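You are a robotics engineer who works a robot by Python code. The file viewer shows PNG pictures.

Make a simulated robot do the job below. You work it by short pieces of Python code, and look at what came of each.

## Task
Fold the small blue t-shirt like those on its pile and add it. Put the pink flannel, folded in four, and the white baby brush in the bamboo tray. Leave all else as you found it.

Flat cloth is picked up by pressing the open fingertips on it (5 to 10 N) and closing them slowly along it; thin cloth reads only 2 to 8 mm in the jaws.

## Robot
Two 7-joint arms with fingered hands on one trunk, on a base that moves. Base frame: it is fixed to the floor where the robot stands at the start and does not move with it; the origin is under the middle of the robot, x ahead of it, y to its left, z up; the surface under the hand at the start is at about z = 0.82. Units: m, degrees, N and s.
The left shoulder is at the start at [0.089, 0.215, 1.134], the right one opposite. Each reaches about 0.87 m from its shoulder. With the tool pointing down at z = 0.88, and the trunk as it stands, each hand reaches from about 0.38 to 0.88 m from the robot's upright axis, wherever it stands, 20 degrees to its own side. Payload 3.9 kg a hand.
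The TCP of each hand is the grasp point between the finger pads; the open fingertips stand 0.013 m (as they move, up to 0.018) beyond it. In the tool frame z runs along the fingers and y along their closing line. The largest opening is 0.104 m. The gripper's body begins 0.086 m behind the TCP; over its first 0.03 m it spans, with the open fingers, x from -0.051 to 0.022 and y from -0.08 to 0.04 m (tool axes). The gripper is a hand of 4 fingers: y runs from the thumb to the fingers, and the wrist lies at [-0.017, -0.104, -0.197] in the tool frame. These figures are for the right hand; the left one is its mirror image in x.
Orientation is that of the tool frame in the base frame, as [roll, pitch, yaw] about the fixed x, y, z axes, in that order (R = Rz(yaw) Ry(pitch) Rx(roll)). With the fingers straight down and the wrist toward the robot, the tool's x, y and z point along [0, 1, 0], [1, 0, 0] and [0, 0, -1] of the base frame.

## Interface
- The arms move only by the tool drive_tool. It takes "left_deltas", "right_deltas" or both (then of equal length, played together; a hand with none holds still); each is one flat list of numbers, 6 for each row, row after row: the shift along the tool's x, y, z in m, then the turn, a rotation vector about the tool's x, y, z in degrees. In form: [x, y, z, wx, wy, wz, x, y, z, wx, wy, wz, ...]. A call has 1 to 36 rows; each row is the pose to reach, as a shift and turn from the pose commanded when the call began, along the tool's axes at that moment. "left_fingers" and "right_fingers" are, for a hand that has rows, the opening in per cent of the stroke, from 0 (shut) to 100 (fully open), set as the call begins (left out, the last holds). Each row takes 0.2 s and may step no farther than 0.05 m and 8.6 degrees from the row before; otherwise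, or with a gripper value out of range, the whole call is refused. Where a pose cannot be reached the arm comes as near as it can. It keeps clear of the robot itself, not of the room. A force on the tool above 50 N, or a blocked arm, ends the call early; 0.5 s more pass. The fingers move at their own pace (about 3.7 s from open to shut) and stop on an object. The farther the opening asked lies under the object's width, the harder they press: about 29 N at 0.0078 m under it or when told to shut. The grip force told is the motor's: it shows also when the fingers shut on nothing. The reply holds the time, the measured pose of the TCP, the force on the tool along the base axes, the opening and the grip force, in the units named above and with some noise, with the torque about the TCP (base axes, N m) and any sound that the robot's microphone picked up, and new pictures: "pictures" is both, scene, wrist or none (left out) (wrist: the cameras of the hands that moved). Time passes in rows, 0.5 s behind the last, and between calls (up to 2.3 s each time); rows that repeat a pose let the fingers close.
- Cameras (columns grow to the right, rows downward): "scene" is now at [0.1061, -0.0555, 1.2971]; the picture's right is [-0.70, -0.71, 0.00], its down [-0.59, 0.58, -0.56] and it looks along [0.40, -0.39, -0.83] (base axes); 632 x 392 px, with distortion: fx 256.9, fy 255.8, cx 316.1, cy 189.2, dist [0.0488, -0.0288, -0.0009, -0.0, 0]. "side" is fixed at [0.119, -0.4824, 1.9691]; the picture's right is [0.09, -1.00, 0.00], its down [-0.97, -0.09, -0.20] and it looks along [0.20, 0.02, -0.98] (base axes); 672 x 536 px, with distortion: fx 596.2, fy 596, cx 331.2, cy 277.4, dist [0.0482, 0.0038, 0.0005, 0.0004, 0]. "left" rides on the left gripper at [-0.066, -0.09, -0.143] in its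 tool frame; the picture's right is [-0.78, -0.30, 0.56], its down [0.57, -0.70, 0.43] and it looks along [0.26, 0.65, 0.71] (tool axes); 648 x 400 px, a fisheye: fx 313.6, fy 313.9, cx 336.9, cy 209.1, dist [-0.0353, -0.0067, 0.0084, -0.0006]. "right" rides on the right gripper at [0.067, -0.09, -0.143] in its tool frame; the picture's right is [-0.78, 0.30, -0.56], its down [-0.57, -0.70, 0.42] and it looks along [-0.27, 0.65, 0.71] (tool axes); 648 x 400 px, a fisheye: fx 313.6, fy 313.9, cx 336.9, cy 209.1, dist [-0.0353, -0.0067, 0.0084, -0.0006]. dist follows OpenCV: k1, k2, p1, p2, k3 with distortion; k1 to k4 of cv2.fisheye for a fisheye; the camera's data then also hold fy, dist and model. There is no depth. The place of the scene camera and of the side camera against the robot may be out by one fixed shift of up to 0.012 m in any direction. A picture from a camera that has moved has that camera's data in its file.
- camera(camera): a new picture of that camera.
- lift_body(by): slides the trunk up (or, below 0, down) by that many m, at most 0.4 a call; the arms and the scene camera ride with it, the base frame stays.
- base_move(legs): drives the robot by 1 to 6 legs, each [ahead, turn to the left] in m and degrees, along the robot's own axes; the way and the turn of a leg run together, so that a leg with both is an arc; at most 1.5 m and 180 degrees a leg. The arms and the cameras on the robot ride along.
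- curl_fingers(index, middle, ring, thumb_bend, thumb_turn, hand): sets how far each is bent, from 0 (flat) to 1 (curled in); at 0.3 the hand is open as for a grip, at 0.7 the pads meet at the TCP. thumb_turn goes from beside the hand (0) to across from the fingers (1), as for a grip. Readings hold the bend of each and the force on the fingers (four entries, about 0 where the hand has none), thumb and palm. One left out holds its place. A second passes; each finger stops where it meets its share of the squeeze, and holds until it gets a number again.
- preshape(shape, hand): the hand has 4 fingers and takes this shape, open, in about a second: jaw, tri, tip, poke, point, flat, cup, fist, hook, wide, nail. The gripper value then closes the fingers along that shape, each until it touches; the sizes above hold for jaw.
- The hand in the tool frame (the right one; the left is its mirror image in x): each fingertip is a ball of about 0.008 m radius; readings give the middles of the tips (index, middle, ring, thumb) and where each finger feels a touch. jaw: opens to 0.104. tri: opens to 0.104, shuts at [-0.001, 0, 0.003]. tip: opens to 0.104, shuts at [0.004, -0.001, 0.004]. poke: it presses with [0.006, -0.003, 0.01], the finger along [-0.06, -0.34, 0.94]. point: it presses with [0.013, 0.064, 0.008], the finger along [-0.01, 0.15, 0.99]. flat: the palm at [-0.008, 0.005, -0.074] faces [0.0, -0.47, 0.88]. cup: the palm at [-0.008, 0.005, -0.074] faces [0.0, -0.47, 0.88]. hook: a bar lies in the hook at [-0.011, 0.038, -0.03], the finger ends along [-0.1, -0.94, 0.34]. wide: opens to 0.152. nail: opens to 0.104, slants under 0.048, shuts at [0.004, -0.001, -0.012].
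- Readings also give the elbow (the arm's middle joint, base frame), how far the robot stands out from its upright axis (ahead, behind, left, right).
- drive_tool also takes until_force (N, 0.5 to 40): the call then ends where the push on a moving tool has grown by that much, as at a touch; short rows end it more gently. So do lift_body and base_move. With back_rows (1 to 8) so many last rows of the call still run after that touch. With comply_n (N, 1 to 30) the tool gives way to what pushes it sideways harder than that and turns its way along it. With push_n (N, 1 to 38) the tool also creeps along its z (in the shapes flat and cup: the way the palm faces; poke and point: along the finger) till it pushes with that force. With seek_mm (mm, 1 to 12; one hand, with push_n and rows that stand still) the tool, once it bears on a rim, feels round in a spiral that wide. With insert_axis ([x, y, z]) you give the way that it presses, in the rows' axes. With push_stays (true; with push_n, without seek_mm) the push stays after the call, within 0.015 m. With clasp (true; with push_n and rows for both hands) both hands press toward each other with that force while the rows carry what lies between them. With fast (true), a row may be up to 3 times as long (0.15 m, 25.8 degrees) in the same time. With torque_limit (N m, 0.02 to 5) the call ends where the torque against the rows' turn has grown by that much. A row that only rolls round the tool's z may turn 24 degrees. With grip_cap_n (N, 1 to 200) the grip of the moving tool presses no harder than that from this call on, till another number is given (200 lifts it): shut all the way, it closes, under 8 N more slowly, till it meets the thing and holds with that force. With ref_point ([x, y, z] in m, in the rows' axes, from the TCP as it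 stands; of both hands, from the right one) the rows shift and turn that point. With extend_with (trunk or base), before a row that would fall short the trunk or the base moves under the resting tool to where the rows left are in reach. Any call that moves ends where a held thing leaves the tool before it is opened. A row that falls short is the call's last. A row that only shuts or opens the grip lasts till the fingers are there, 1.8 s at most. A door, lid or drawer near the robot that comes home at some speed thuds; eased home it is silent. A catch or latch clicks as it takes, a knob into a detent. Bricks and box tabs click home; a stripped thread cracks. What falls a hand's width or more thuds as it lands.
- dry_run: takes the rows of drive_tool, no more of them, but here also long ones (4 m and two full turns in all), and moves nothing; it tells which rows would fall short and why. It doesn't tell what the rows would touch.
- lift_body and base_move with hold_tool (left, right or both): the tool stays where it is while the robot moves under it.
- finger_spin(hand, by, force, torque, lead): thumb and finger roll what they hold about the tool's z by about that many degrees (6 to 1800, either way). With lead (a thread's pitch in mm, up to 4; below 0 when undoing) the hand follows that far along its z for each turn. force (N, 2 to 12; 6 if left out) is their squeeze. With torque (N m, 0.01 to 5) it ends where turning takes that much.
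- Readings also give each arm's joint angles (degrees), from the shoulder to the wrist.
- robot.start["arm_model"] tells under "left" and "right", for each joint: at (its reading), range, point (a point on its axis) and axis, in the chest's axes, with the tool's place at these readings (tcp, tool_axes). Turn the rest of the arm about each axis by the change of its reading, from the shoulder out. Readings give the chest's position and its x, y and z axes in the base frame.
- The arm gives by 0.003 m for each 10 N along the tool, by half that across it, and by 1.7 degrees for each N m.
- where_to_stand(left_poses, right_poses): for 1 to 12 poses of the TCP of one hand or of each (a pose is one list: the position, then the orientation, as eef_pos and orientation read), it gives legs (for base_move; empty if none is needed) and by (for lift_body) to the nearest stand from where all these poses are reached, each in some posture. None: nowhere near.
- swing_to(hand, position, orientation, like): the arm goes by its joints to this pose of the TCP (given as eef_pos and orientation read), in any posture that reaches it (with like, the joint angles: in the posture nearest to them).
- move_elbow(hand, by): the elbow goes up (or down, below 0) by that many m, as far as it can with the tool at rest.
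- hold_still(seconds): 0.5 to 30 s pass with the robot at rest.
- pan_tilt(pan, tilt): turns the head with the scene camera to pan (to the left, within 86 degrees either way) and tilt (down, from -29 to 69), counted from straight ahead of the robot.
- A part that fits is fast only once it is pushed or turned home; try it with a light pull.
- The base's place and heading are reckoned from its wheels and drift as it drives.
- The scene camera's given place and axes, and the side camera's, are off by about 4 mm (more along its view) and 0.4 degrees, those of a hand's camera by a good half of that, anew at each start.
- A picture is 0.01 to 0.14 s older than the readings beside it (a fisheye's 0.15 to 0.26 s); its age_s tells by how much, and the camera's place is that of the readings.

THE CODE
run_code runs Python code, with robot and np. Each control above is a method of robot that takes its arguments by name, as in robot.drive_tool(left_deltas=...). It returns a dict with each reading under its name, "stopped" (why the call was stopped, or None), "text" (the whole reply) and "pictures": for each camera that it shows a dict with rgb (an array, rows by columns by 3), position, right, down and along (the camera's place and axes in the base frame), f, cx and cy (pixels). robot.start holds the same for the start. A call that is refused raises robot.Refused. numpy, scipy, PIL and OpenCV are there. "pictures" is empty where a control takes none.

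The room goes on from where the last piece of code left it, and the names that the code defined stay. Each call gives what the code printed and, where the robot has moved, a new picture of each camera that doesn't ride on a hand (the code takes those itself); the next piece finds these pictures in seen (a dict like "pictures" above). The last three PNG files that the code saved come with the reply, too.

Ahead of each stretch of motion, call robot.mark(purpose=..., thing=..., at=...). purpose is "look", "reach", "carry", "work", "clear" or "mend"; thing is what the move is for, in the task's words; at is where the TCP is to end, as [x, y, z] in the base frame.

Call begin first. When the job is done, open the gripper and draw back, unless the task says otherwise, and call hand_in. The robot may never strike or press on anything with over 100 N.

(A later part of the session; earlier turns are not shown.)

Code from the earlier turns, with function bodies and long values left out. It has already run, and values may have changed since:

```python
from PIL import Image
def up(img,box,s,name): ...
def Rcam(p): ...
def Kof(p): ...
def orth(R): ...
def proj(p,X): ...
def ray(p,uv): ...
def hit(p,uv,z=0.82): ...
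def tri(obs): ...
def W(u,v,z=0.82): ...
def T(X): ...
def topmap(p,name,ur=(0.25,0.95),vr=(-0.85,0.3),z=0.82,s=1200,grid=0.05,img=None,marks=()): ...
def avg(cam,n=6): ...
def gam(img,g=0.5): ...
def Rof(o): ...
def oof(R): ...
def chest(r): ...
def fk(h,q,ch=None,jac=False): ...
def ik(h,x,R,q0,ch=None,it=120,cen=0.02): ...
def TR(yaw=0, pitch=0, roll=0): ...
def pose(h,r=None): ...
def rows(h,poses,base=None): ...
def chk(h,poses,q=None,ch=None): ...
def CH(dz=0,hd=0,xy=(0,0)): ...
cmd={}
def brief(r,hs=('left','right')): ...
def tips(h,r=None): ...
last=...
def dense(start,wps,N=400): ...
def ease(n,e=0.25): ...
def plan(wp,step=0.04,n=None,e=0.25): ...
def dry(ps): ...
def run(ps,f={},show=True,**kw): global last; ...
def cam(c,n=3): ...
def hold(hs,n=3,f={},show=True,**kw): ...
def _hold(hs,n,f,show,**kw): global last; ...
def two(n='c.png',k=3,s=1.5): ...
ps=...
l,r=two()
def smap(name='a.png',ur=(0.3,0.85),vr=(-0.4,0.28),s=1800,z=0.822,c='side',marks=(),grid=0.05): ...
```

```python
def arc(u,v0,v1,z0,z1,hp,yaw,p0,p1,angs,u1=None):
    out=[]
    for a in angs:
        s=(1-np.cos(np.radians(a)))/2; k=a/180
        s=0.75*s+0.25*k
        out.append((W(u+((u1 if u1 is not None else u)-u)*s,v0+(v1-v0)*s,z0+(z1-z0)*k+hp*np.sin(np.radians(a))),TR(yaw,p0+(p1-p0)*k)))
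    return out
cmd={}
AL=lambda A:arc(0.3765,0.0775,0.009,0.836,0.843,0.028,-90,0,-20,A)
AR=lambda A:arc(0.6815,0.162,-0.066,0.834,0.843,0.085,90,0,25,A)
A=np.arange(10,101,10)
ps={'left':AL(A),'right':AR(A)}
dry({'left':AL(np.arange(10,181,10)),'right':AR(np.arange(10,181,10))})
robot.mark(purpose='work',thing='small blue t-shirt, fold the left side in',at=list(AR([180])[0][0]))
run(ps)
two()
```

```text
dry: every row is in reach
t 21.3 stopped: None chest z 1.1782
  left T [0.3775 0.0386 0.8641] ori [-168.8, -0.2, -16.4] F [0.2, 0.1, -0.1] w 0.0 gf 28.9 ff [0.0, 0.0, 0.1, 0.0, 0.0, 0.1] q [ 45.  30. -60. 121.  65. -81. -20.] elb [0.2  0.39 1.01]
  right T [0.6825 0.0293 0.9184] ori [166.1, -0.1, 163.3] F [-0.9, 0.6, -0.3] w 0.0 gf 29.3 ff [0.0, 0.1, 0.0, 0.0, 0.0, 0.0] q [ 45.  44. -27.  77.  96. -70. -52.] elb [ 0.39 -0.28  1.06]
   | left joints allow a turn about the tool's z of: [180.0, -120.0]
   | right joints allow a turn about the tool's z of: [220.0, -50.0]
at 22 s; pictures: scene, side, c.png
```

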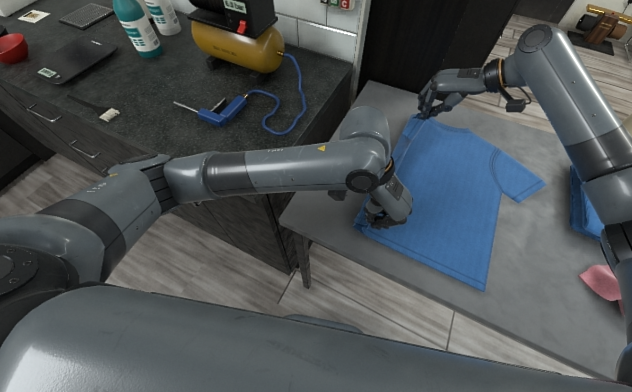

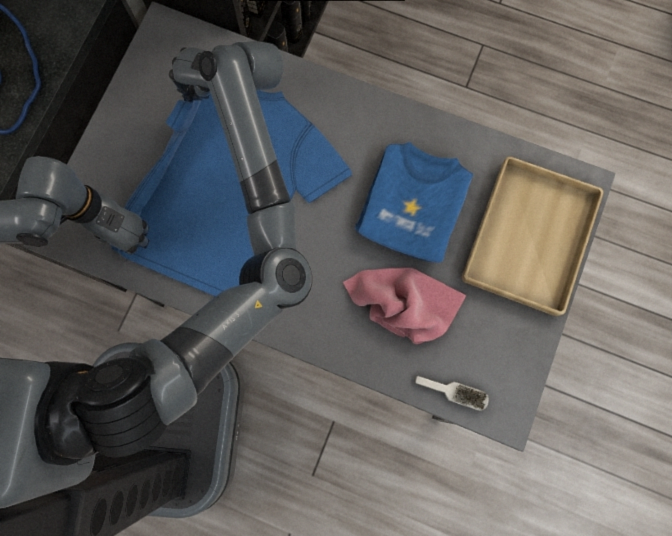

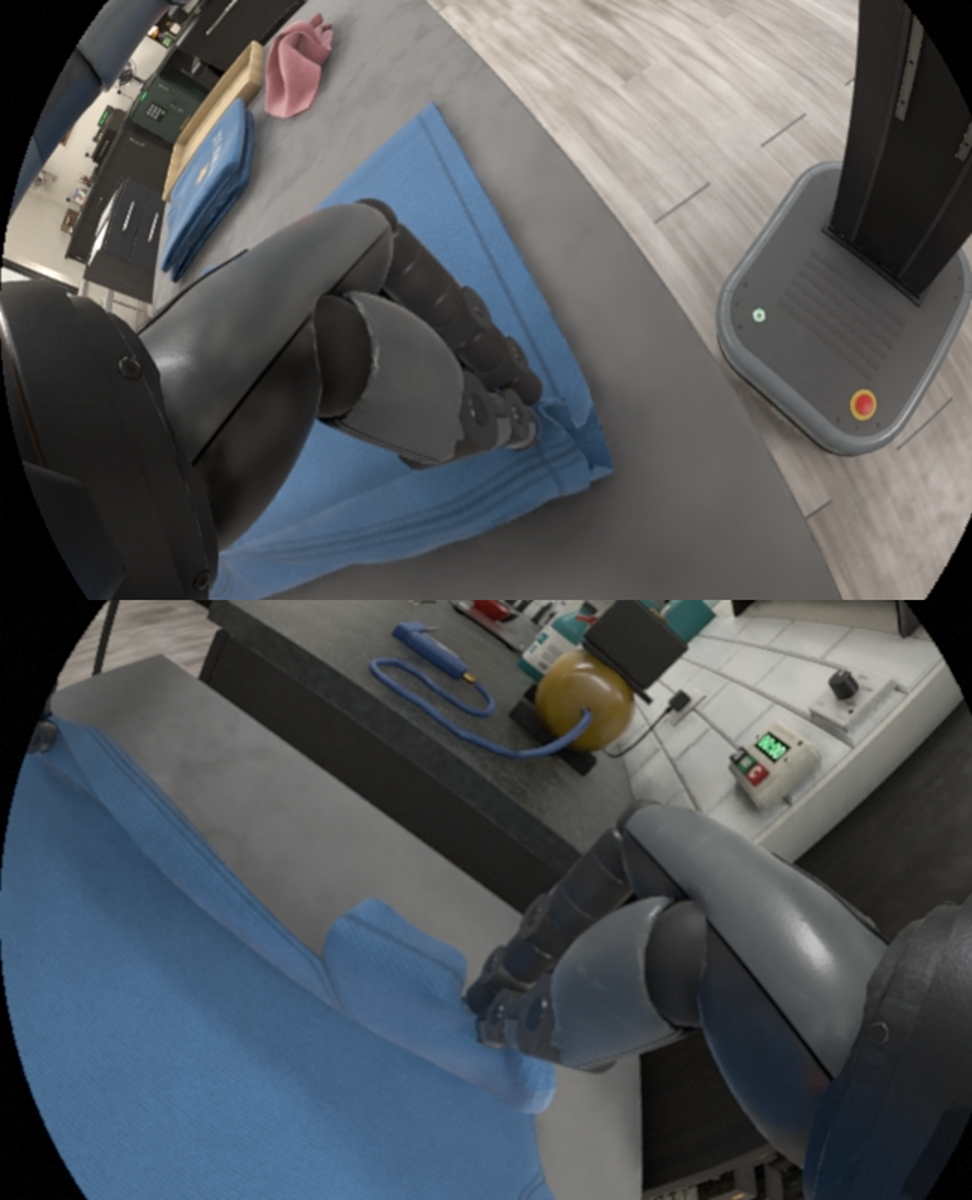

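```python
l=cam('left',6);up(gam(l['rgb'],0.8),(230,220,450,400),5,'a.png')
s=cam('scene',6);up(gam(s['rgb'],0.8),(330,90,500,260),6,'b.png')
smap('c.png',ur=(0.3,0.85),vr=(-0.25,0.2),s=2200)
```

```text
at 22 s; pictures: a.png, b.png, c.png
```

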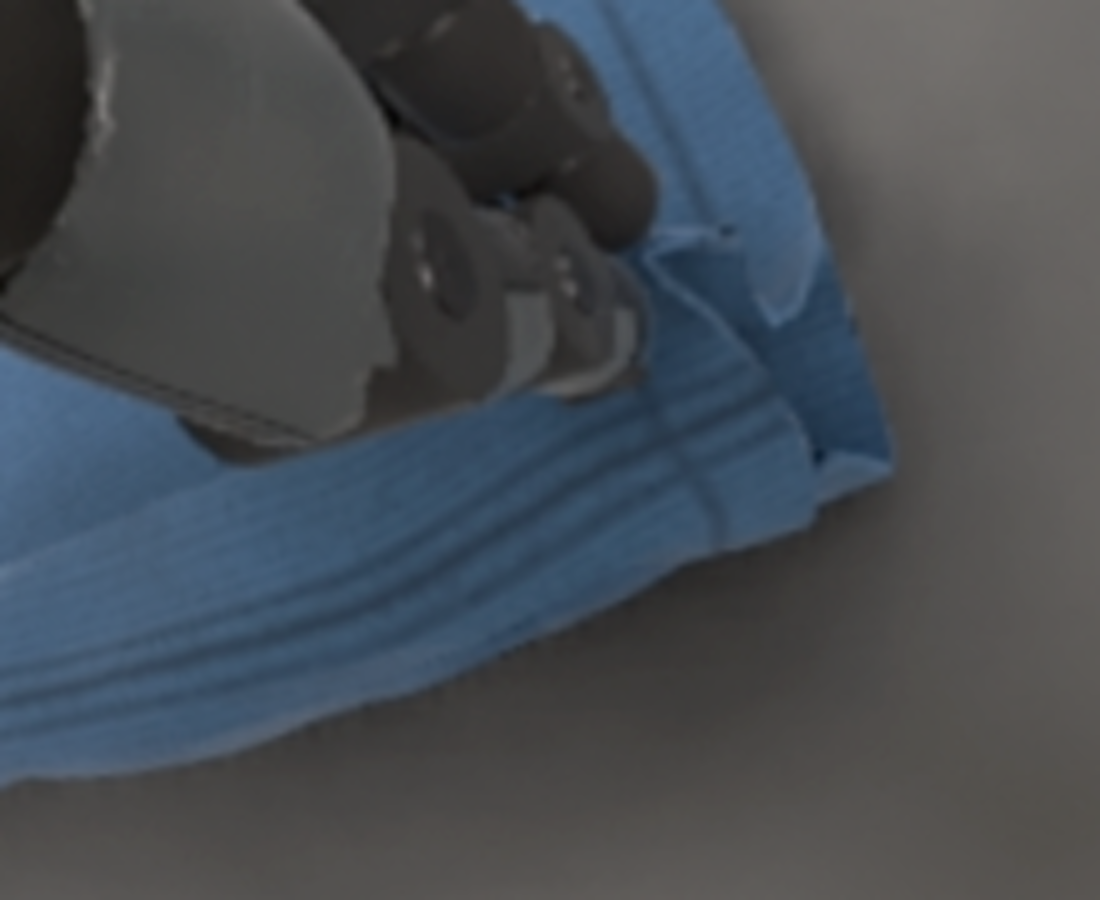

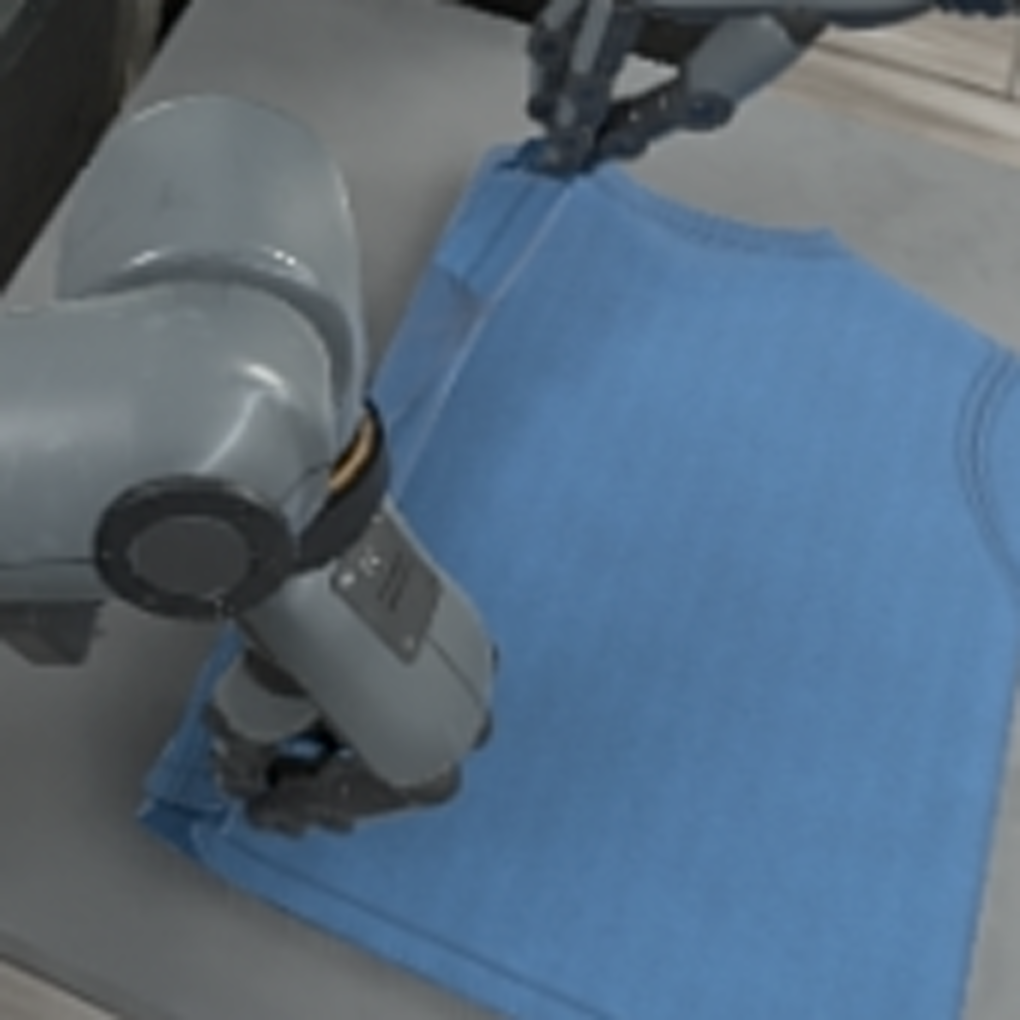

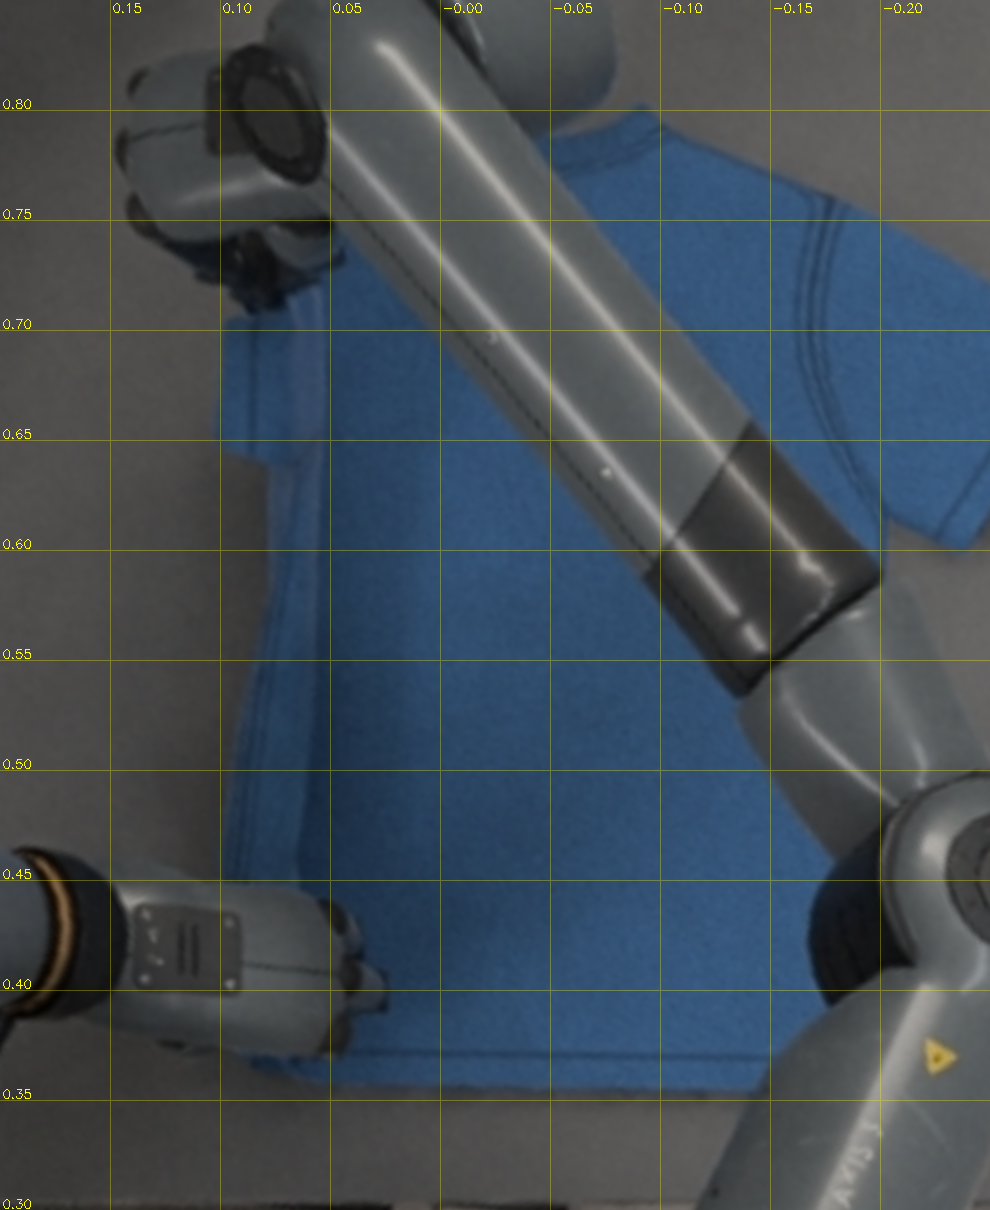

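```python
A=np.arange(110,181,10)
R_=AR(A)
L_=plan({'left':[(W(0.3765,0.01,0.872),TR(-90,-14)),(W(0.3765,-0.02,0.862),TR(-90,-18)),(W(0.3765,-0.038,0.845),TR(-90,-20))]},n=len(A),e=0)['left']
ps={'left':L_,'right':R_}
if dry(ps): run(ps)
smap('a.png',ur=(0.3,0.85),vr=(-0.25,0.2),s=2200);smap('b.png',ur=(0.3,0.85),vr=(-0.25,0.2),s=2200,c='scene');two()
```

```text
dry: every row is in reach
t 23.8 stopped: None chest z 1.1783
  left T [ 0.3772 -0.0376  0.8414] ori [-160.1, -0.1, -16.4] F [0.0, 0.1, 0.3] w 0.0 gf 29.2 ff [0.0, 0.0, 0.1, 0.1, 0.0, 0.1] q [ 53.  14. -70. 108.  59. -84. -11.] elb [0.24 0.31 1.02]
  right T [ 0.6828 -0.066   0.839 ] ori [154.9, 0.0, 163.5] F [-0.4, 0.8, 1.2] w 0.0 gf 29.1 ff [0.0, 0.1, 0.0, 0.0, 0.1, 0.0] q [ 34.  43. -16.  64. 107. -75. -78.] elb [ 0.36 -0.31  1.02]
   | left joints allow a turn about the tool's z of: [90.0, -90.0]
   | right joints allow a turn about the tool's z of: [240.0, -30.0]
at 24 s; pictures: scene, side, a.png, b.png, c.png
```

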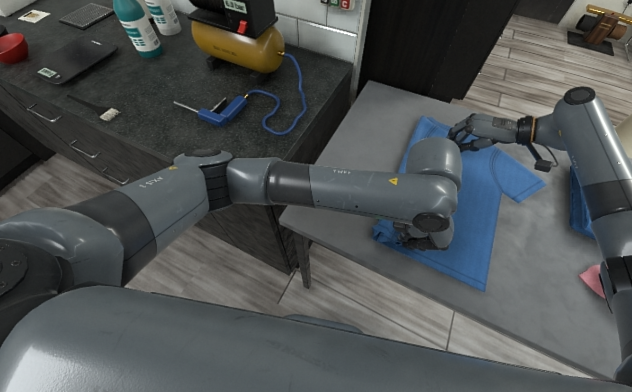

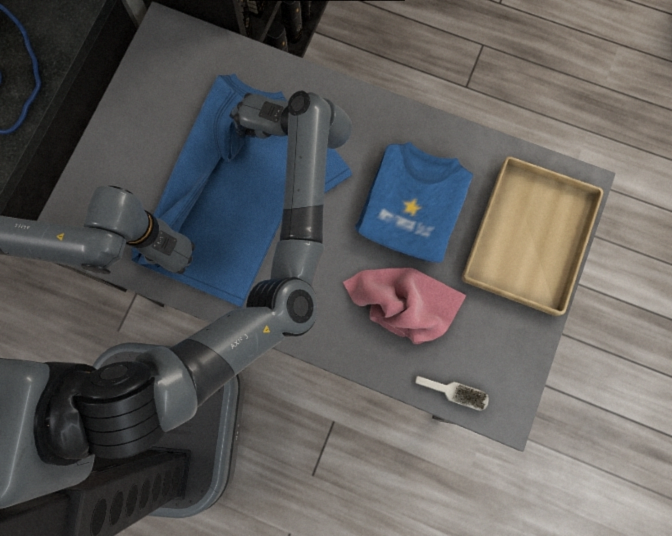

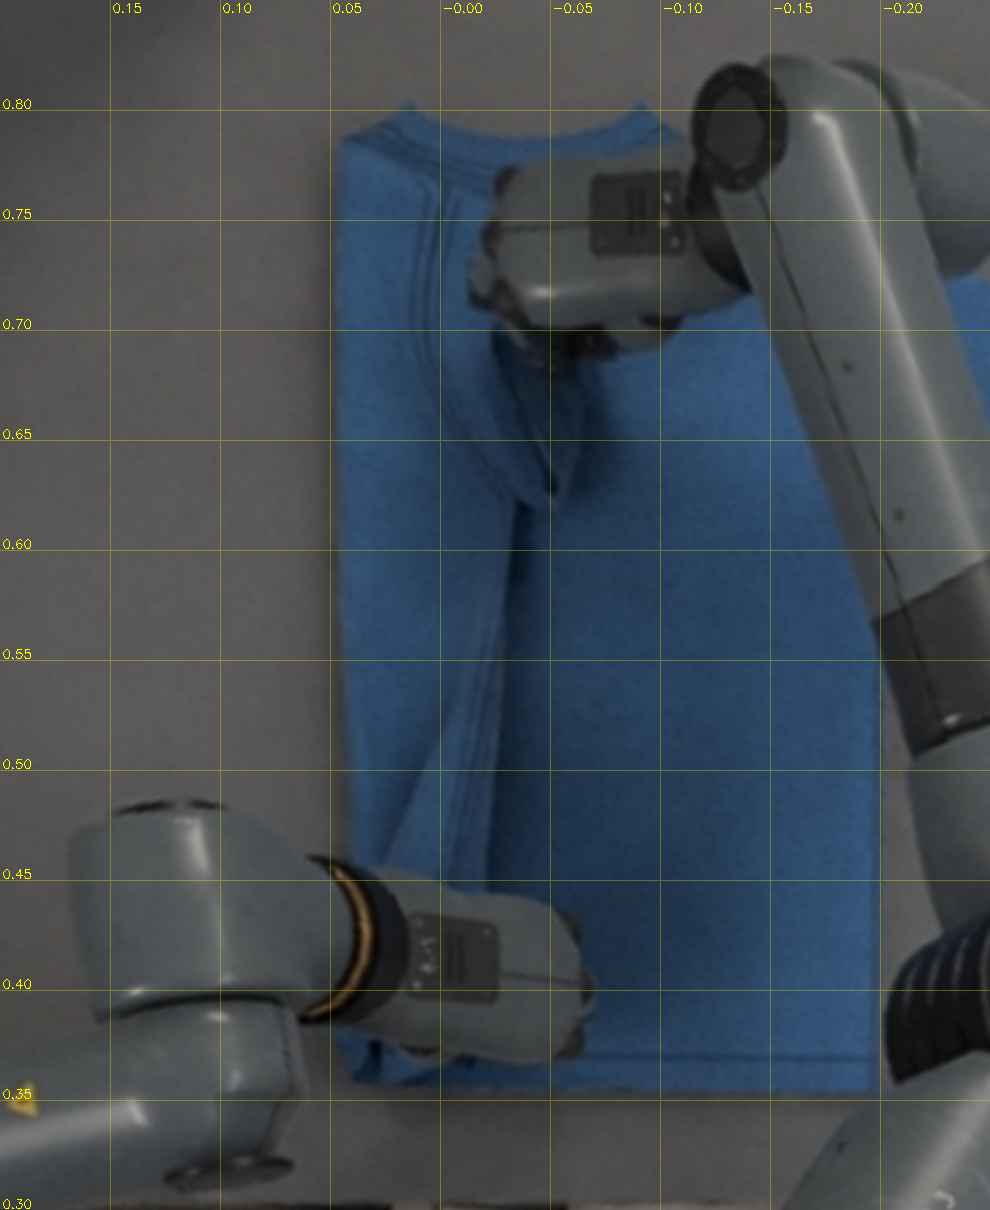

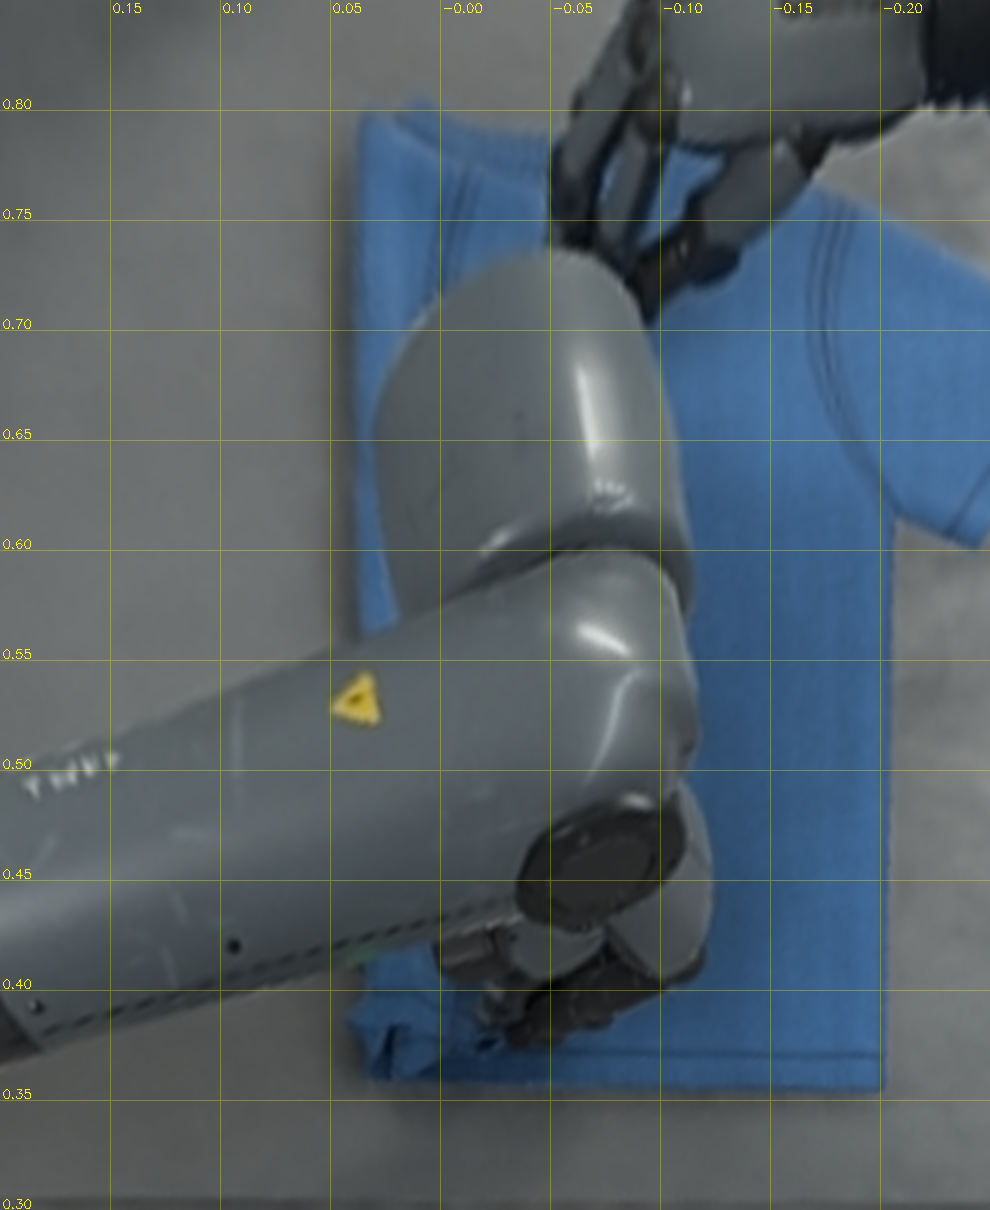

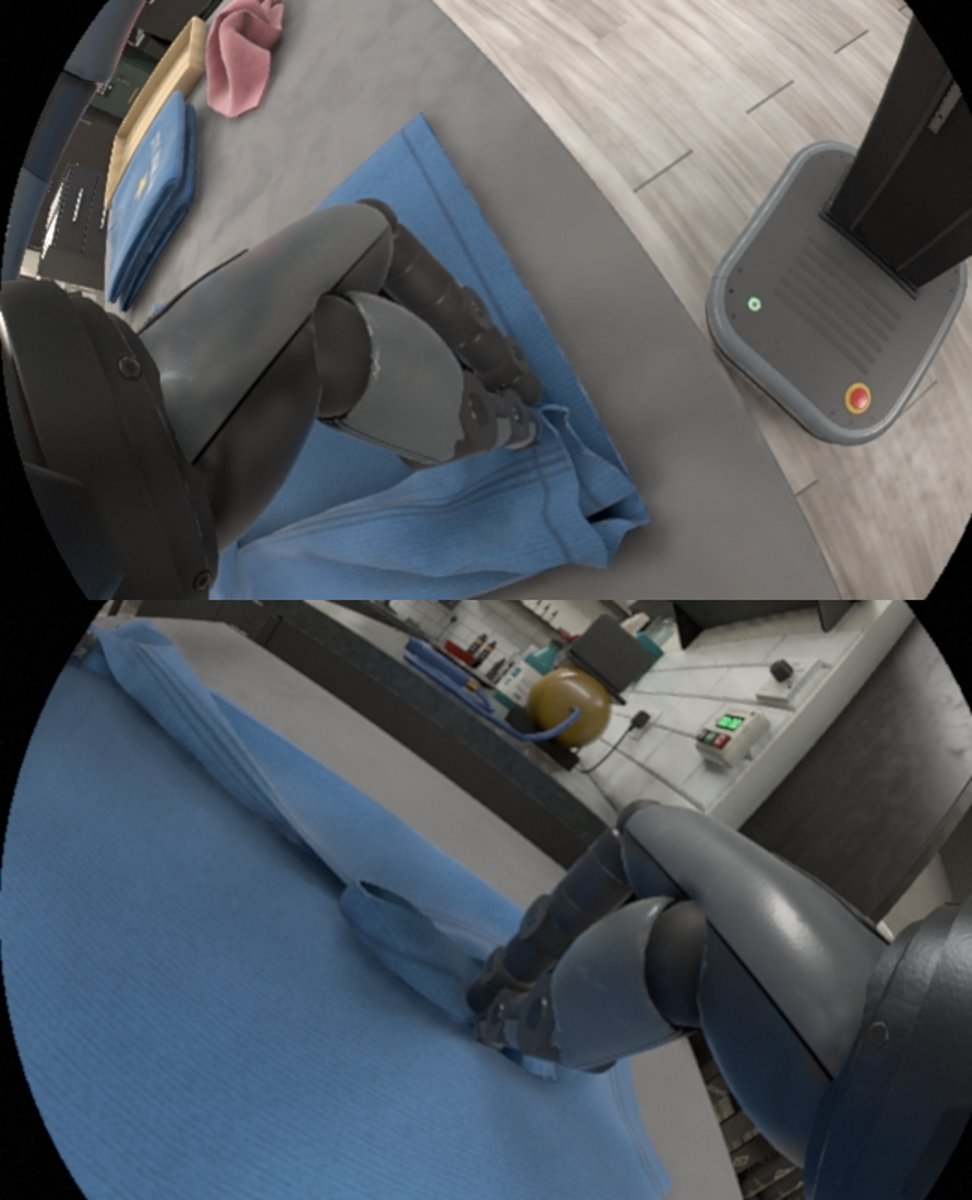

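```python
robot.mark(purpose='clear',thing='small blue t-shirt, left side',at=list(W(0.68,-0.2,0.92)))
hold(('left','right'),2,{'left':24,'right':24},show=False)
ps=plan({'left':[(W(0.377,-0.045,0.865),TR(-90,-18)),(W(0.378,-0.10,0.90),TR(-90,-8)),(W(0.378,-0.165,0.89),TR(-90,0))],
 'right':[(W(0.682,-0.075,0.865),TR(90,22)),(W(0.68,-0.16,0.905),TR(90,10)),(W(0.678,-0.245,0.89),TR(90,0))]},step=0.035)
if dry(ps): run(ps,{'left':30,'right':30})
smap('a.png',ur=(0.3,0.85),vr=(-0.35,0.15),s=2200);smap('b.png',ur=(0.3,0.85),vr=(-0.35,0.15),s=2200,c='scene');l,r=two()
```

```text
dry: every row is in reach
t 27.7 stopped: None chest z 1.1788
  left T [ 0.3794 -0.164   0.8867] ori [-179.7, 0.0, -16.6] F [0.0, 0.0, 0.3] w 0.0315 gf 0.0 ff [0.0, 0.0, 0.0, 0.0, 0.1, 0.0] q [ 53.   2. -66. 100.  59. -71. -11.] elb [0.25 0.25 1.01]
  right T [ 0.6797 -0.2455  0.8849] ori [180.0, -0.2, 163.2] F [-0.1, -0.1, 0.0] w 0.0308 gf 0.0 ff [0.0, 0.0, 0.1, 0.0, 0.1, 0.0] q [ 34.  62. -18.  70. 100. -86. -72.] elb [ 0.35 -0.37  1.09]
   | left joints allow a turn about the tool's z of: [60.0, -70.0]
   | right joints allow a turn about the tool's z of: [220.0, -50.0]
at 28 s; pictures: scene, side, a.png, b.png, c.png
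```

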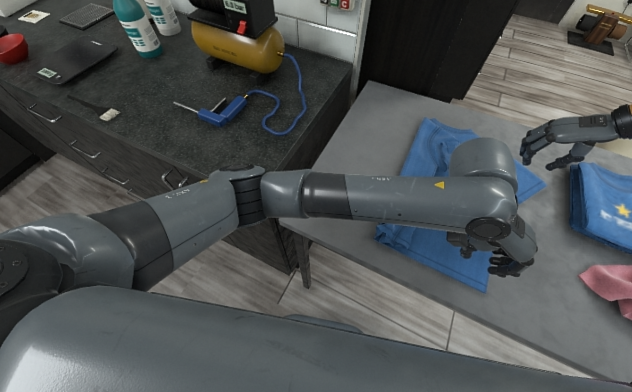

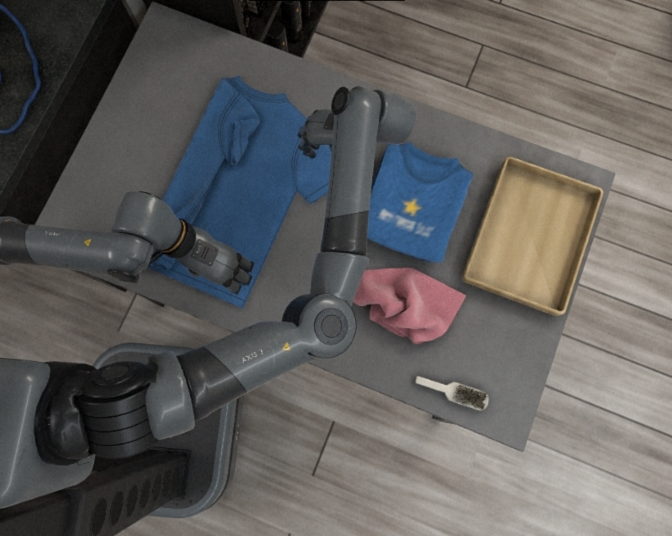

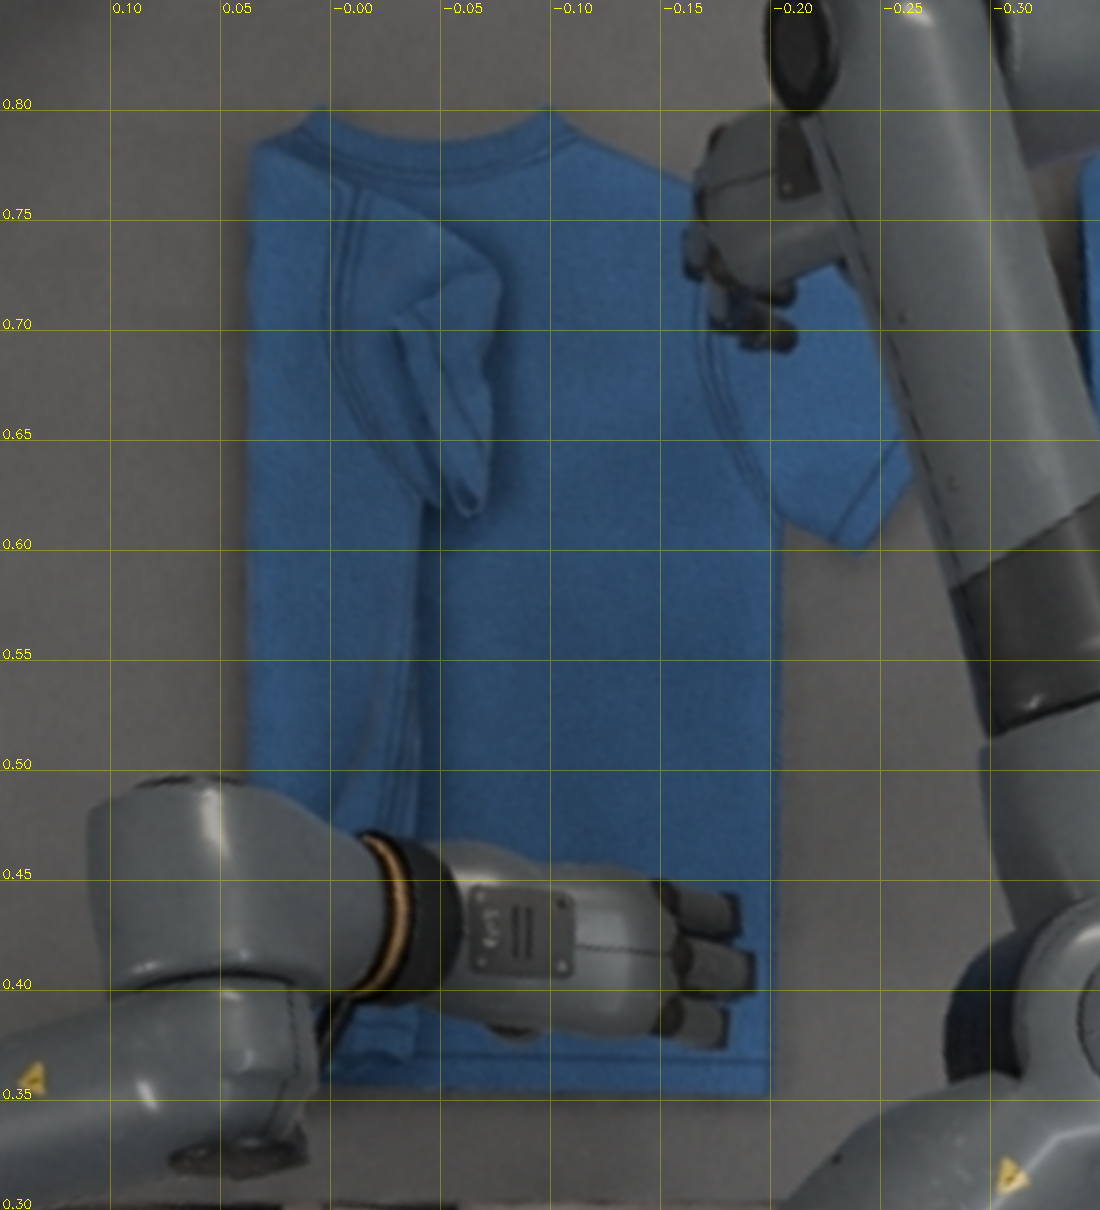

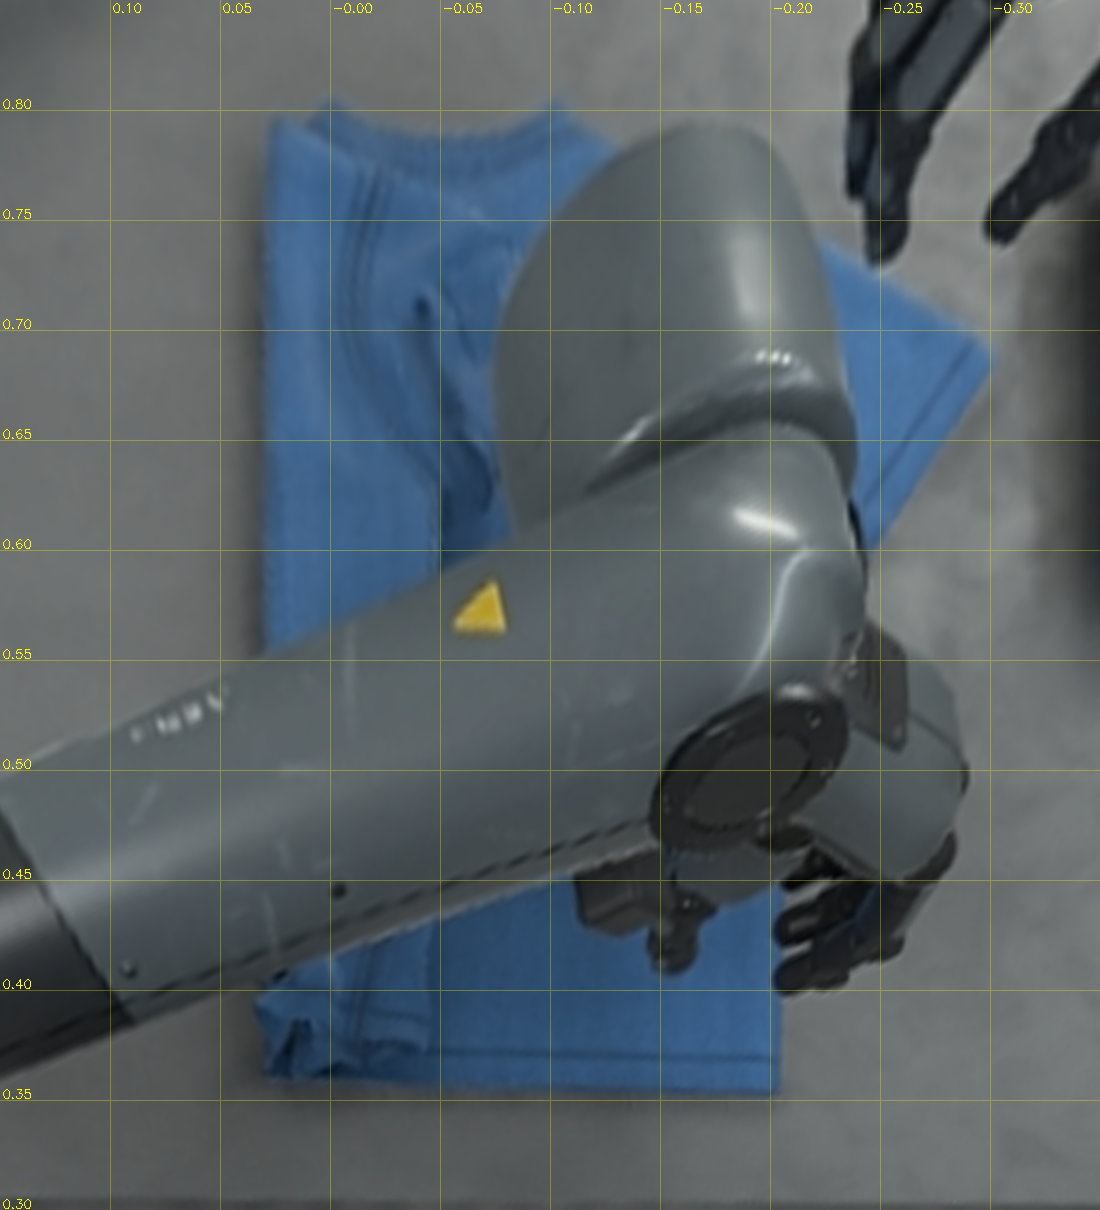

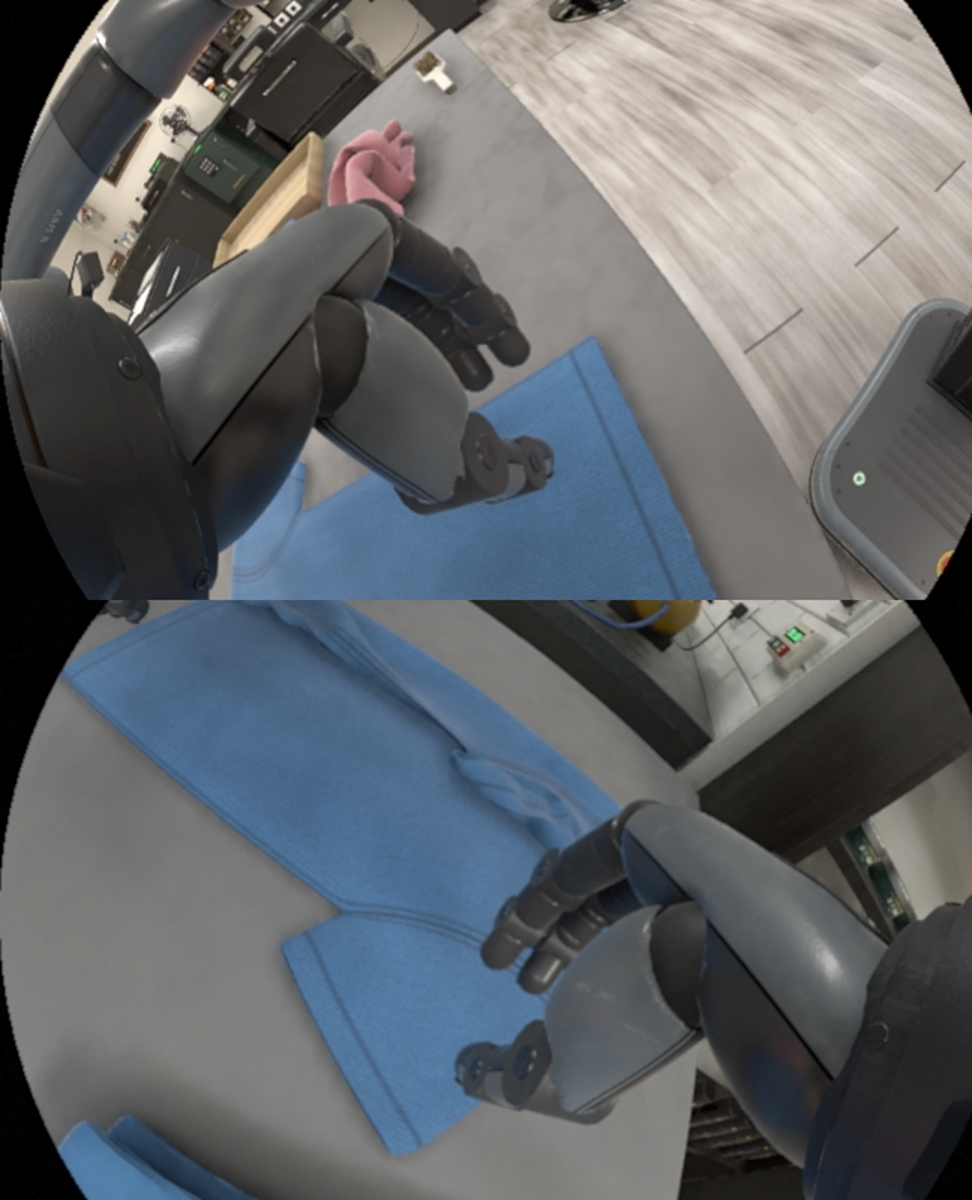

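```python
topmap(l,'a.png',ur=(0.3,0.5),vr=(-0.3,-0.05),z=0.823,s=3500,grid=0.02,marks=tips('left'));topmap(r,'b.png',ur=(0.58,0.8),vr=(-0.36,-0.11),z=0.823,s=3500,grid=0.02,marks=tips('right'))
topmap(r,'c.png',ur=(0.3,0.8),vr=(-0.3,0.1),z=0.828,s=2200)
print(tips('left'),tips('right'))
```

```text
[[ 0.371  -0.1875  0.8833]
 [ 0.3906 -0.1869  0.8825]
 [ 0.4107 -0.1872  0.8871]
 [ 0.3791 -0.1397  0.8831]] [[ 0.671  -0.2225  0.881 ]
 [ 0.6911 -0.2213  0.8807]
 [ 0.7119 -0.2214  0.8847]
 [ 0.6795 -0.2704  0.8813]]
at 28 s; pictures: a.png, b.png, c.png
```

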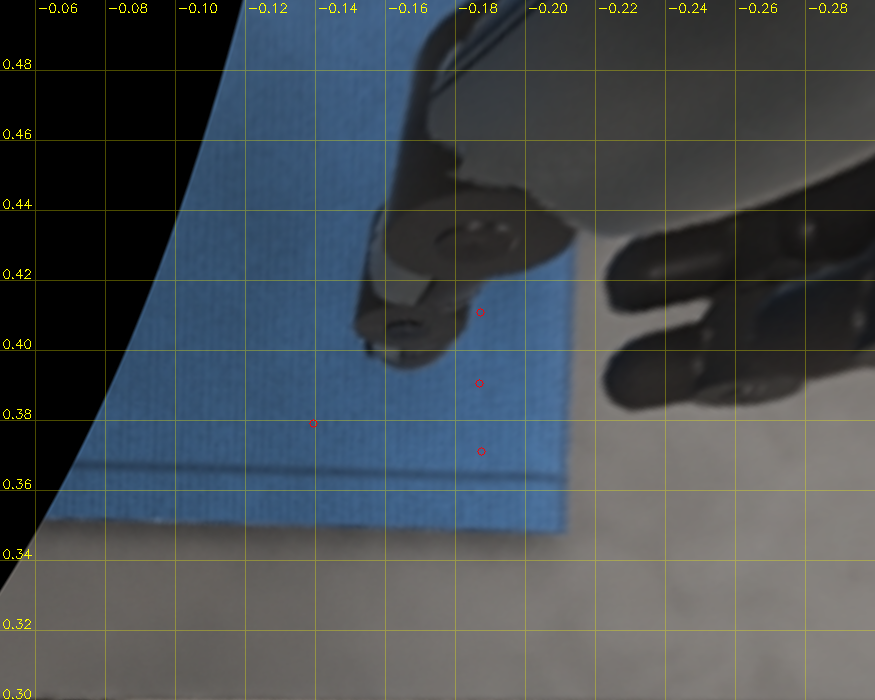

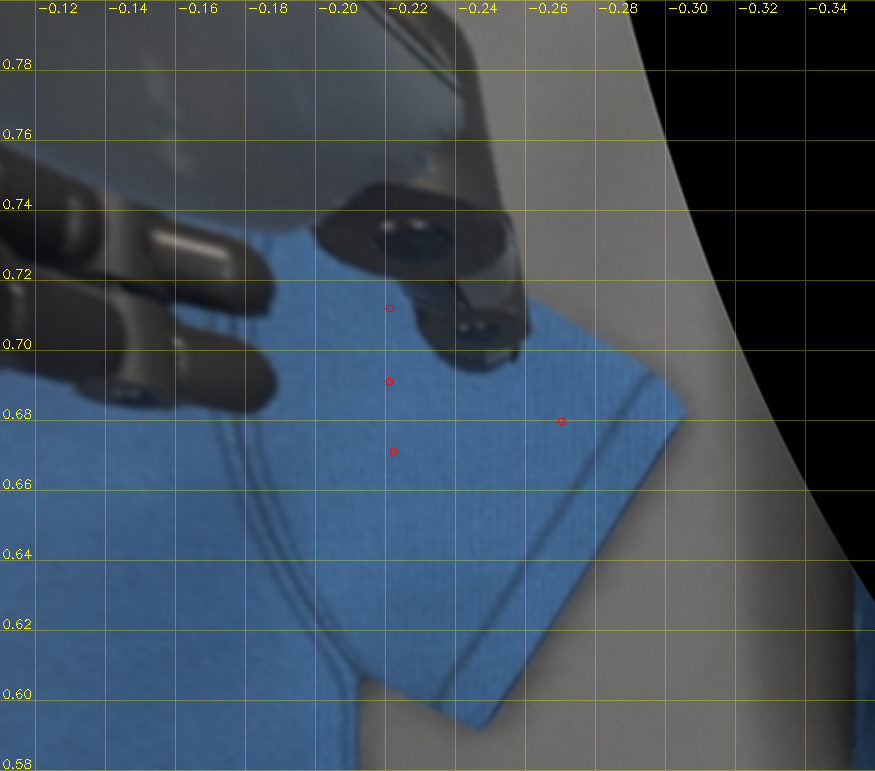

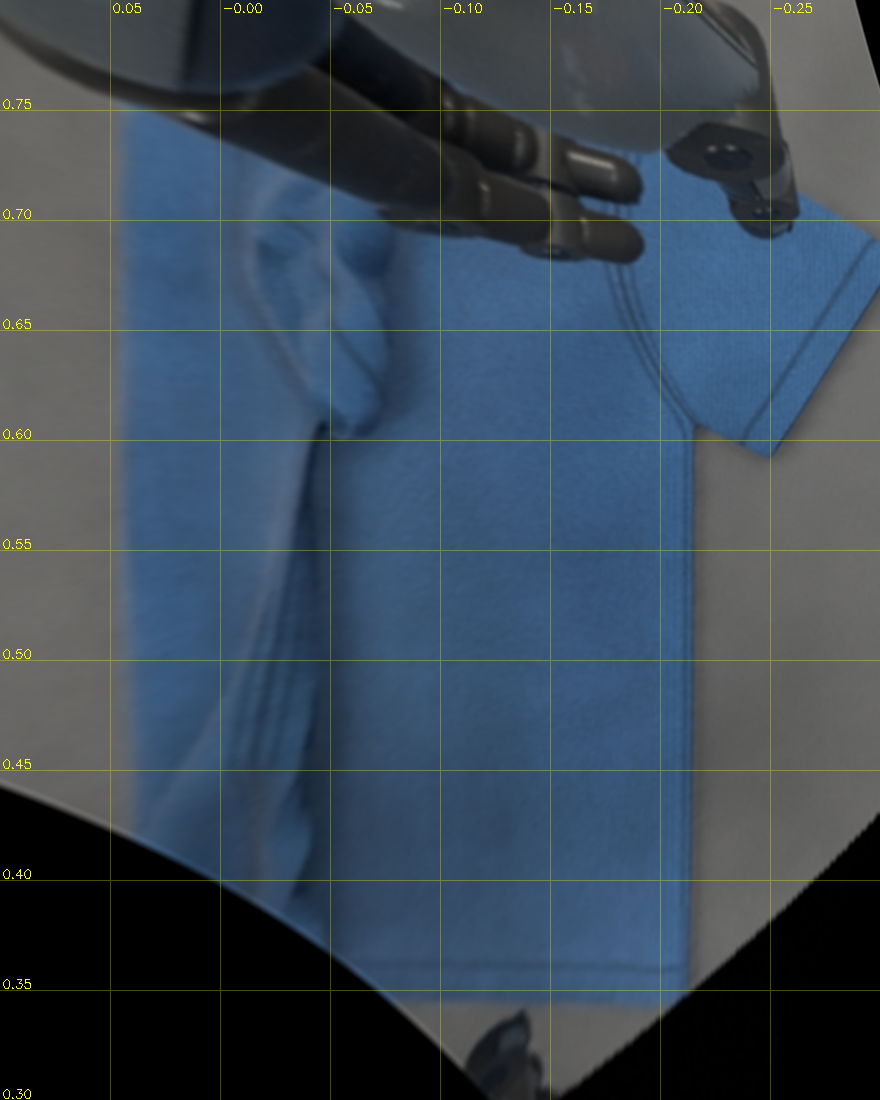

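```python
robot.mark(purpose='reach',thing='small blue t-shirt, right sleeve and hem corner',at=list(W(0.679,-0.274,0.834)))
ps=plan({'left':[(W(0.368,-0.187,0.86),TR(-90)),(W(0.367,-0.189,0.841),TR(-90))],'right':[(W(0.679,-0.272,0.86),TR(90)),(W(0.679,-0.274,0.840),TR(90))]},step=0.02)
for h,z in(('left',0.836),('right',0.8345)):
    x=ps[h][-1][0].copy();x[2]=z;ps[h].append((x,ps[h][-1][1]))
run(ps)
hold(('left','right'),5,push_n=7)
print(tips('left'),tips('right'))
l,r=two()
```

```text
t 29.2 stopped: None chest z 1.1791
  left T [ 0.3685 -0.1885  0.8349] ori [-180.0, -0.3, -16.6] F [0.4, 0.4, 5.3] w 0.0317 gf 0.1 ff [0.1, 0.1, 0.0, 0.0, 0.0, 0.1] q [ 50.  -2. -73.  94.  54. -64. -12.] elb [0.24 0.23 1.  ]
  right T [ 0.6808 -0.2737  0.8331] ori [179.9, 0.0, 163.3] F [-0.6, -0.2, 8.0] w 0.0317 gf 0.0 ff [0.0, 0.1, 0.1, 0.0, 0.0, 0.1] q [ 34.  58. -19.  60.  98. -85. -82.] elb [ 0.35 -0.36  1.07]
   | left joints allow a turn about the tool's z of: [50.0, -60.0]
   | right joints allow a turn about the tool's z of: [190.0, -20.0]
t 30.9 stopped: None chest z 1.1788
  left T [ 0.3688 -0.1885  0.835 ] ori [-179.9, -0.4, -16.6] F [0.9, -0.1, 6.9] w 0.0311 gf 0.1 ff [0.0, 0.1, 0.0, 0.1, 0.0, 0.0] q [ 50.  -2. -72.  94.  54. -65. -12.] elb [0.24 0.23 1.  ]
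  right T [ 0.6805 -0.2737  0.8338] ori [180.0, 0.0, 163.3] F [0.3, -1.0, 6.2] w 0.0292 gf 0.0 ff [0.0, 0.1, 0.0, 0.1, 0.0, 0.0] q [ 34.  58. -19.  60.  98. -85. -81.] elb [ 0.35 -0.36  1.07]
   | left_mean force: [0.79, 0.02, 7.09]
   | right_mean force: [-0.24, -0.7, 7.14]
   | left joints allow a turn about the tool's z of: [50.0, -60.0]
   | right joints allow a turn about the tool's z of: [190.0, -20.0]
[[ 0.3604 -0.212   0.8316]
 [ 0.38   -0.2114  0.8309]
 [ 0.4001 -0.2117  0.8357]
 [ 0.3685 -0.1642  0.8313]] [[ 0.6712 -0.2501  0.8295]
 [ 0.6912 -0.2506  0.8292]
 [ 0.7126 -0.2495  0.8337]
 [ 0.6806 -0.2976  0.831 ]]
at 31 s; pictures: scene, side, c.png
```

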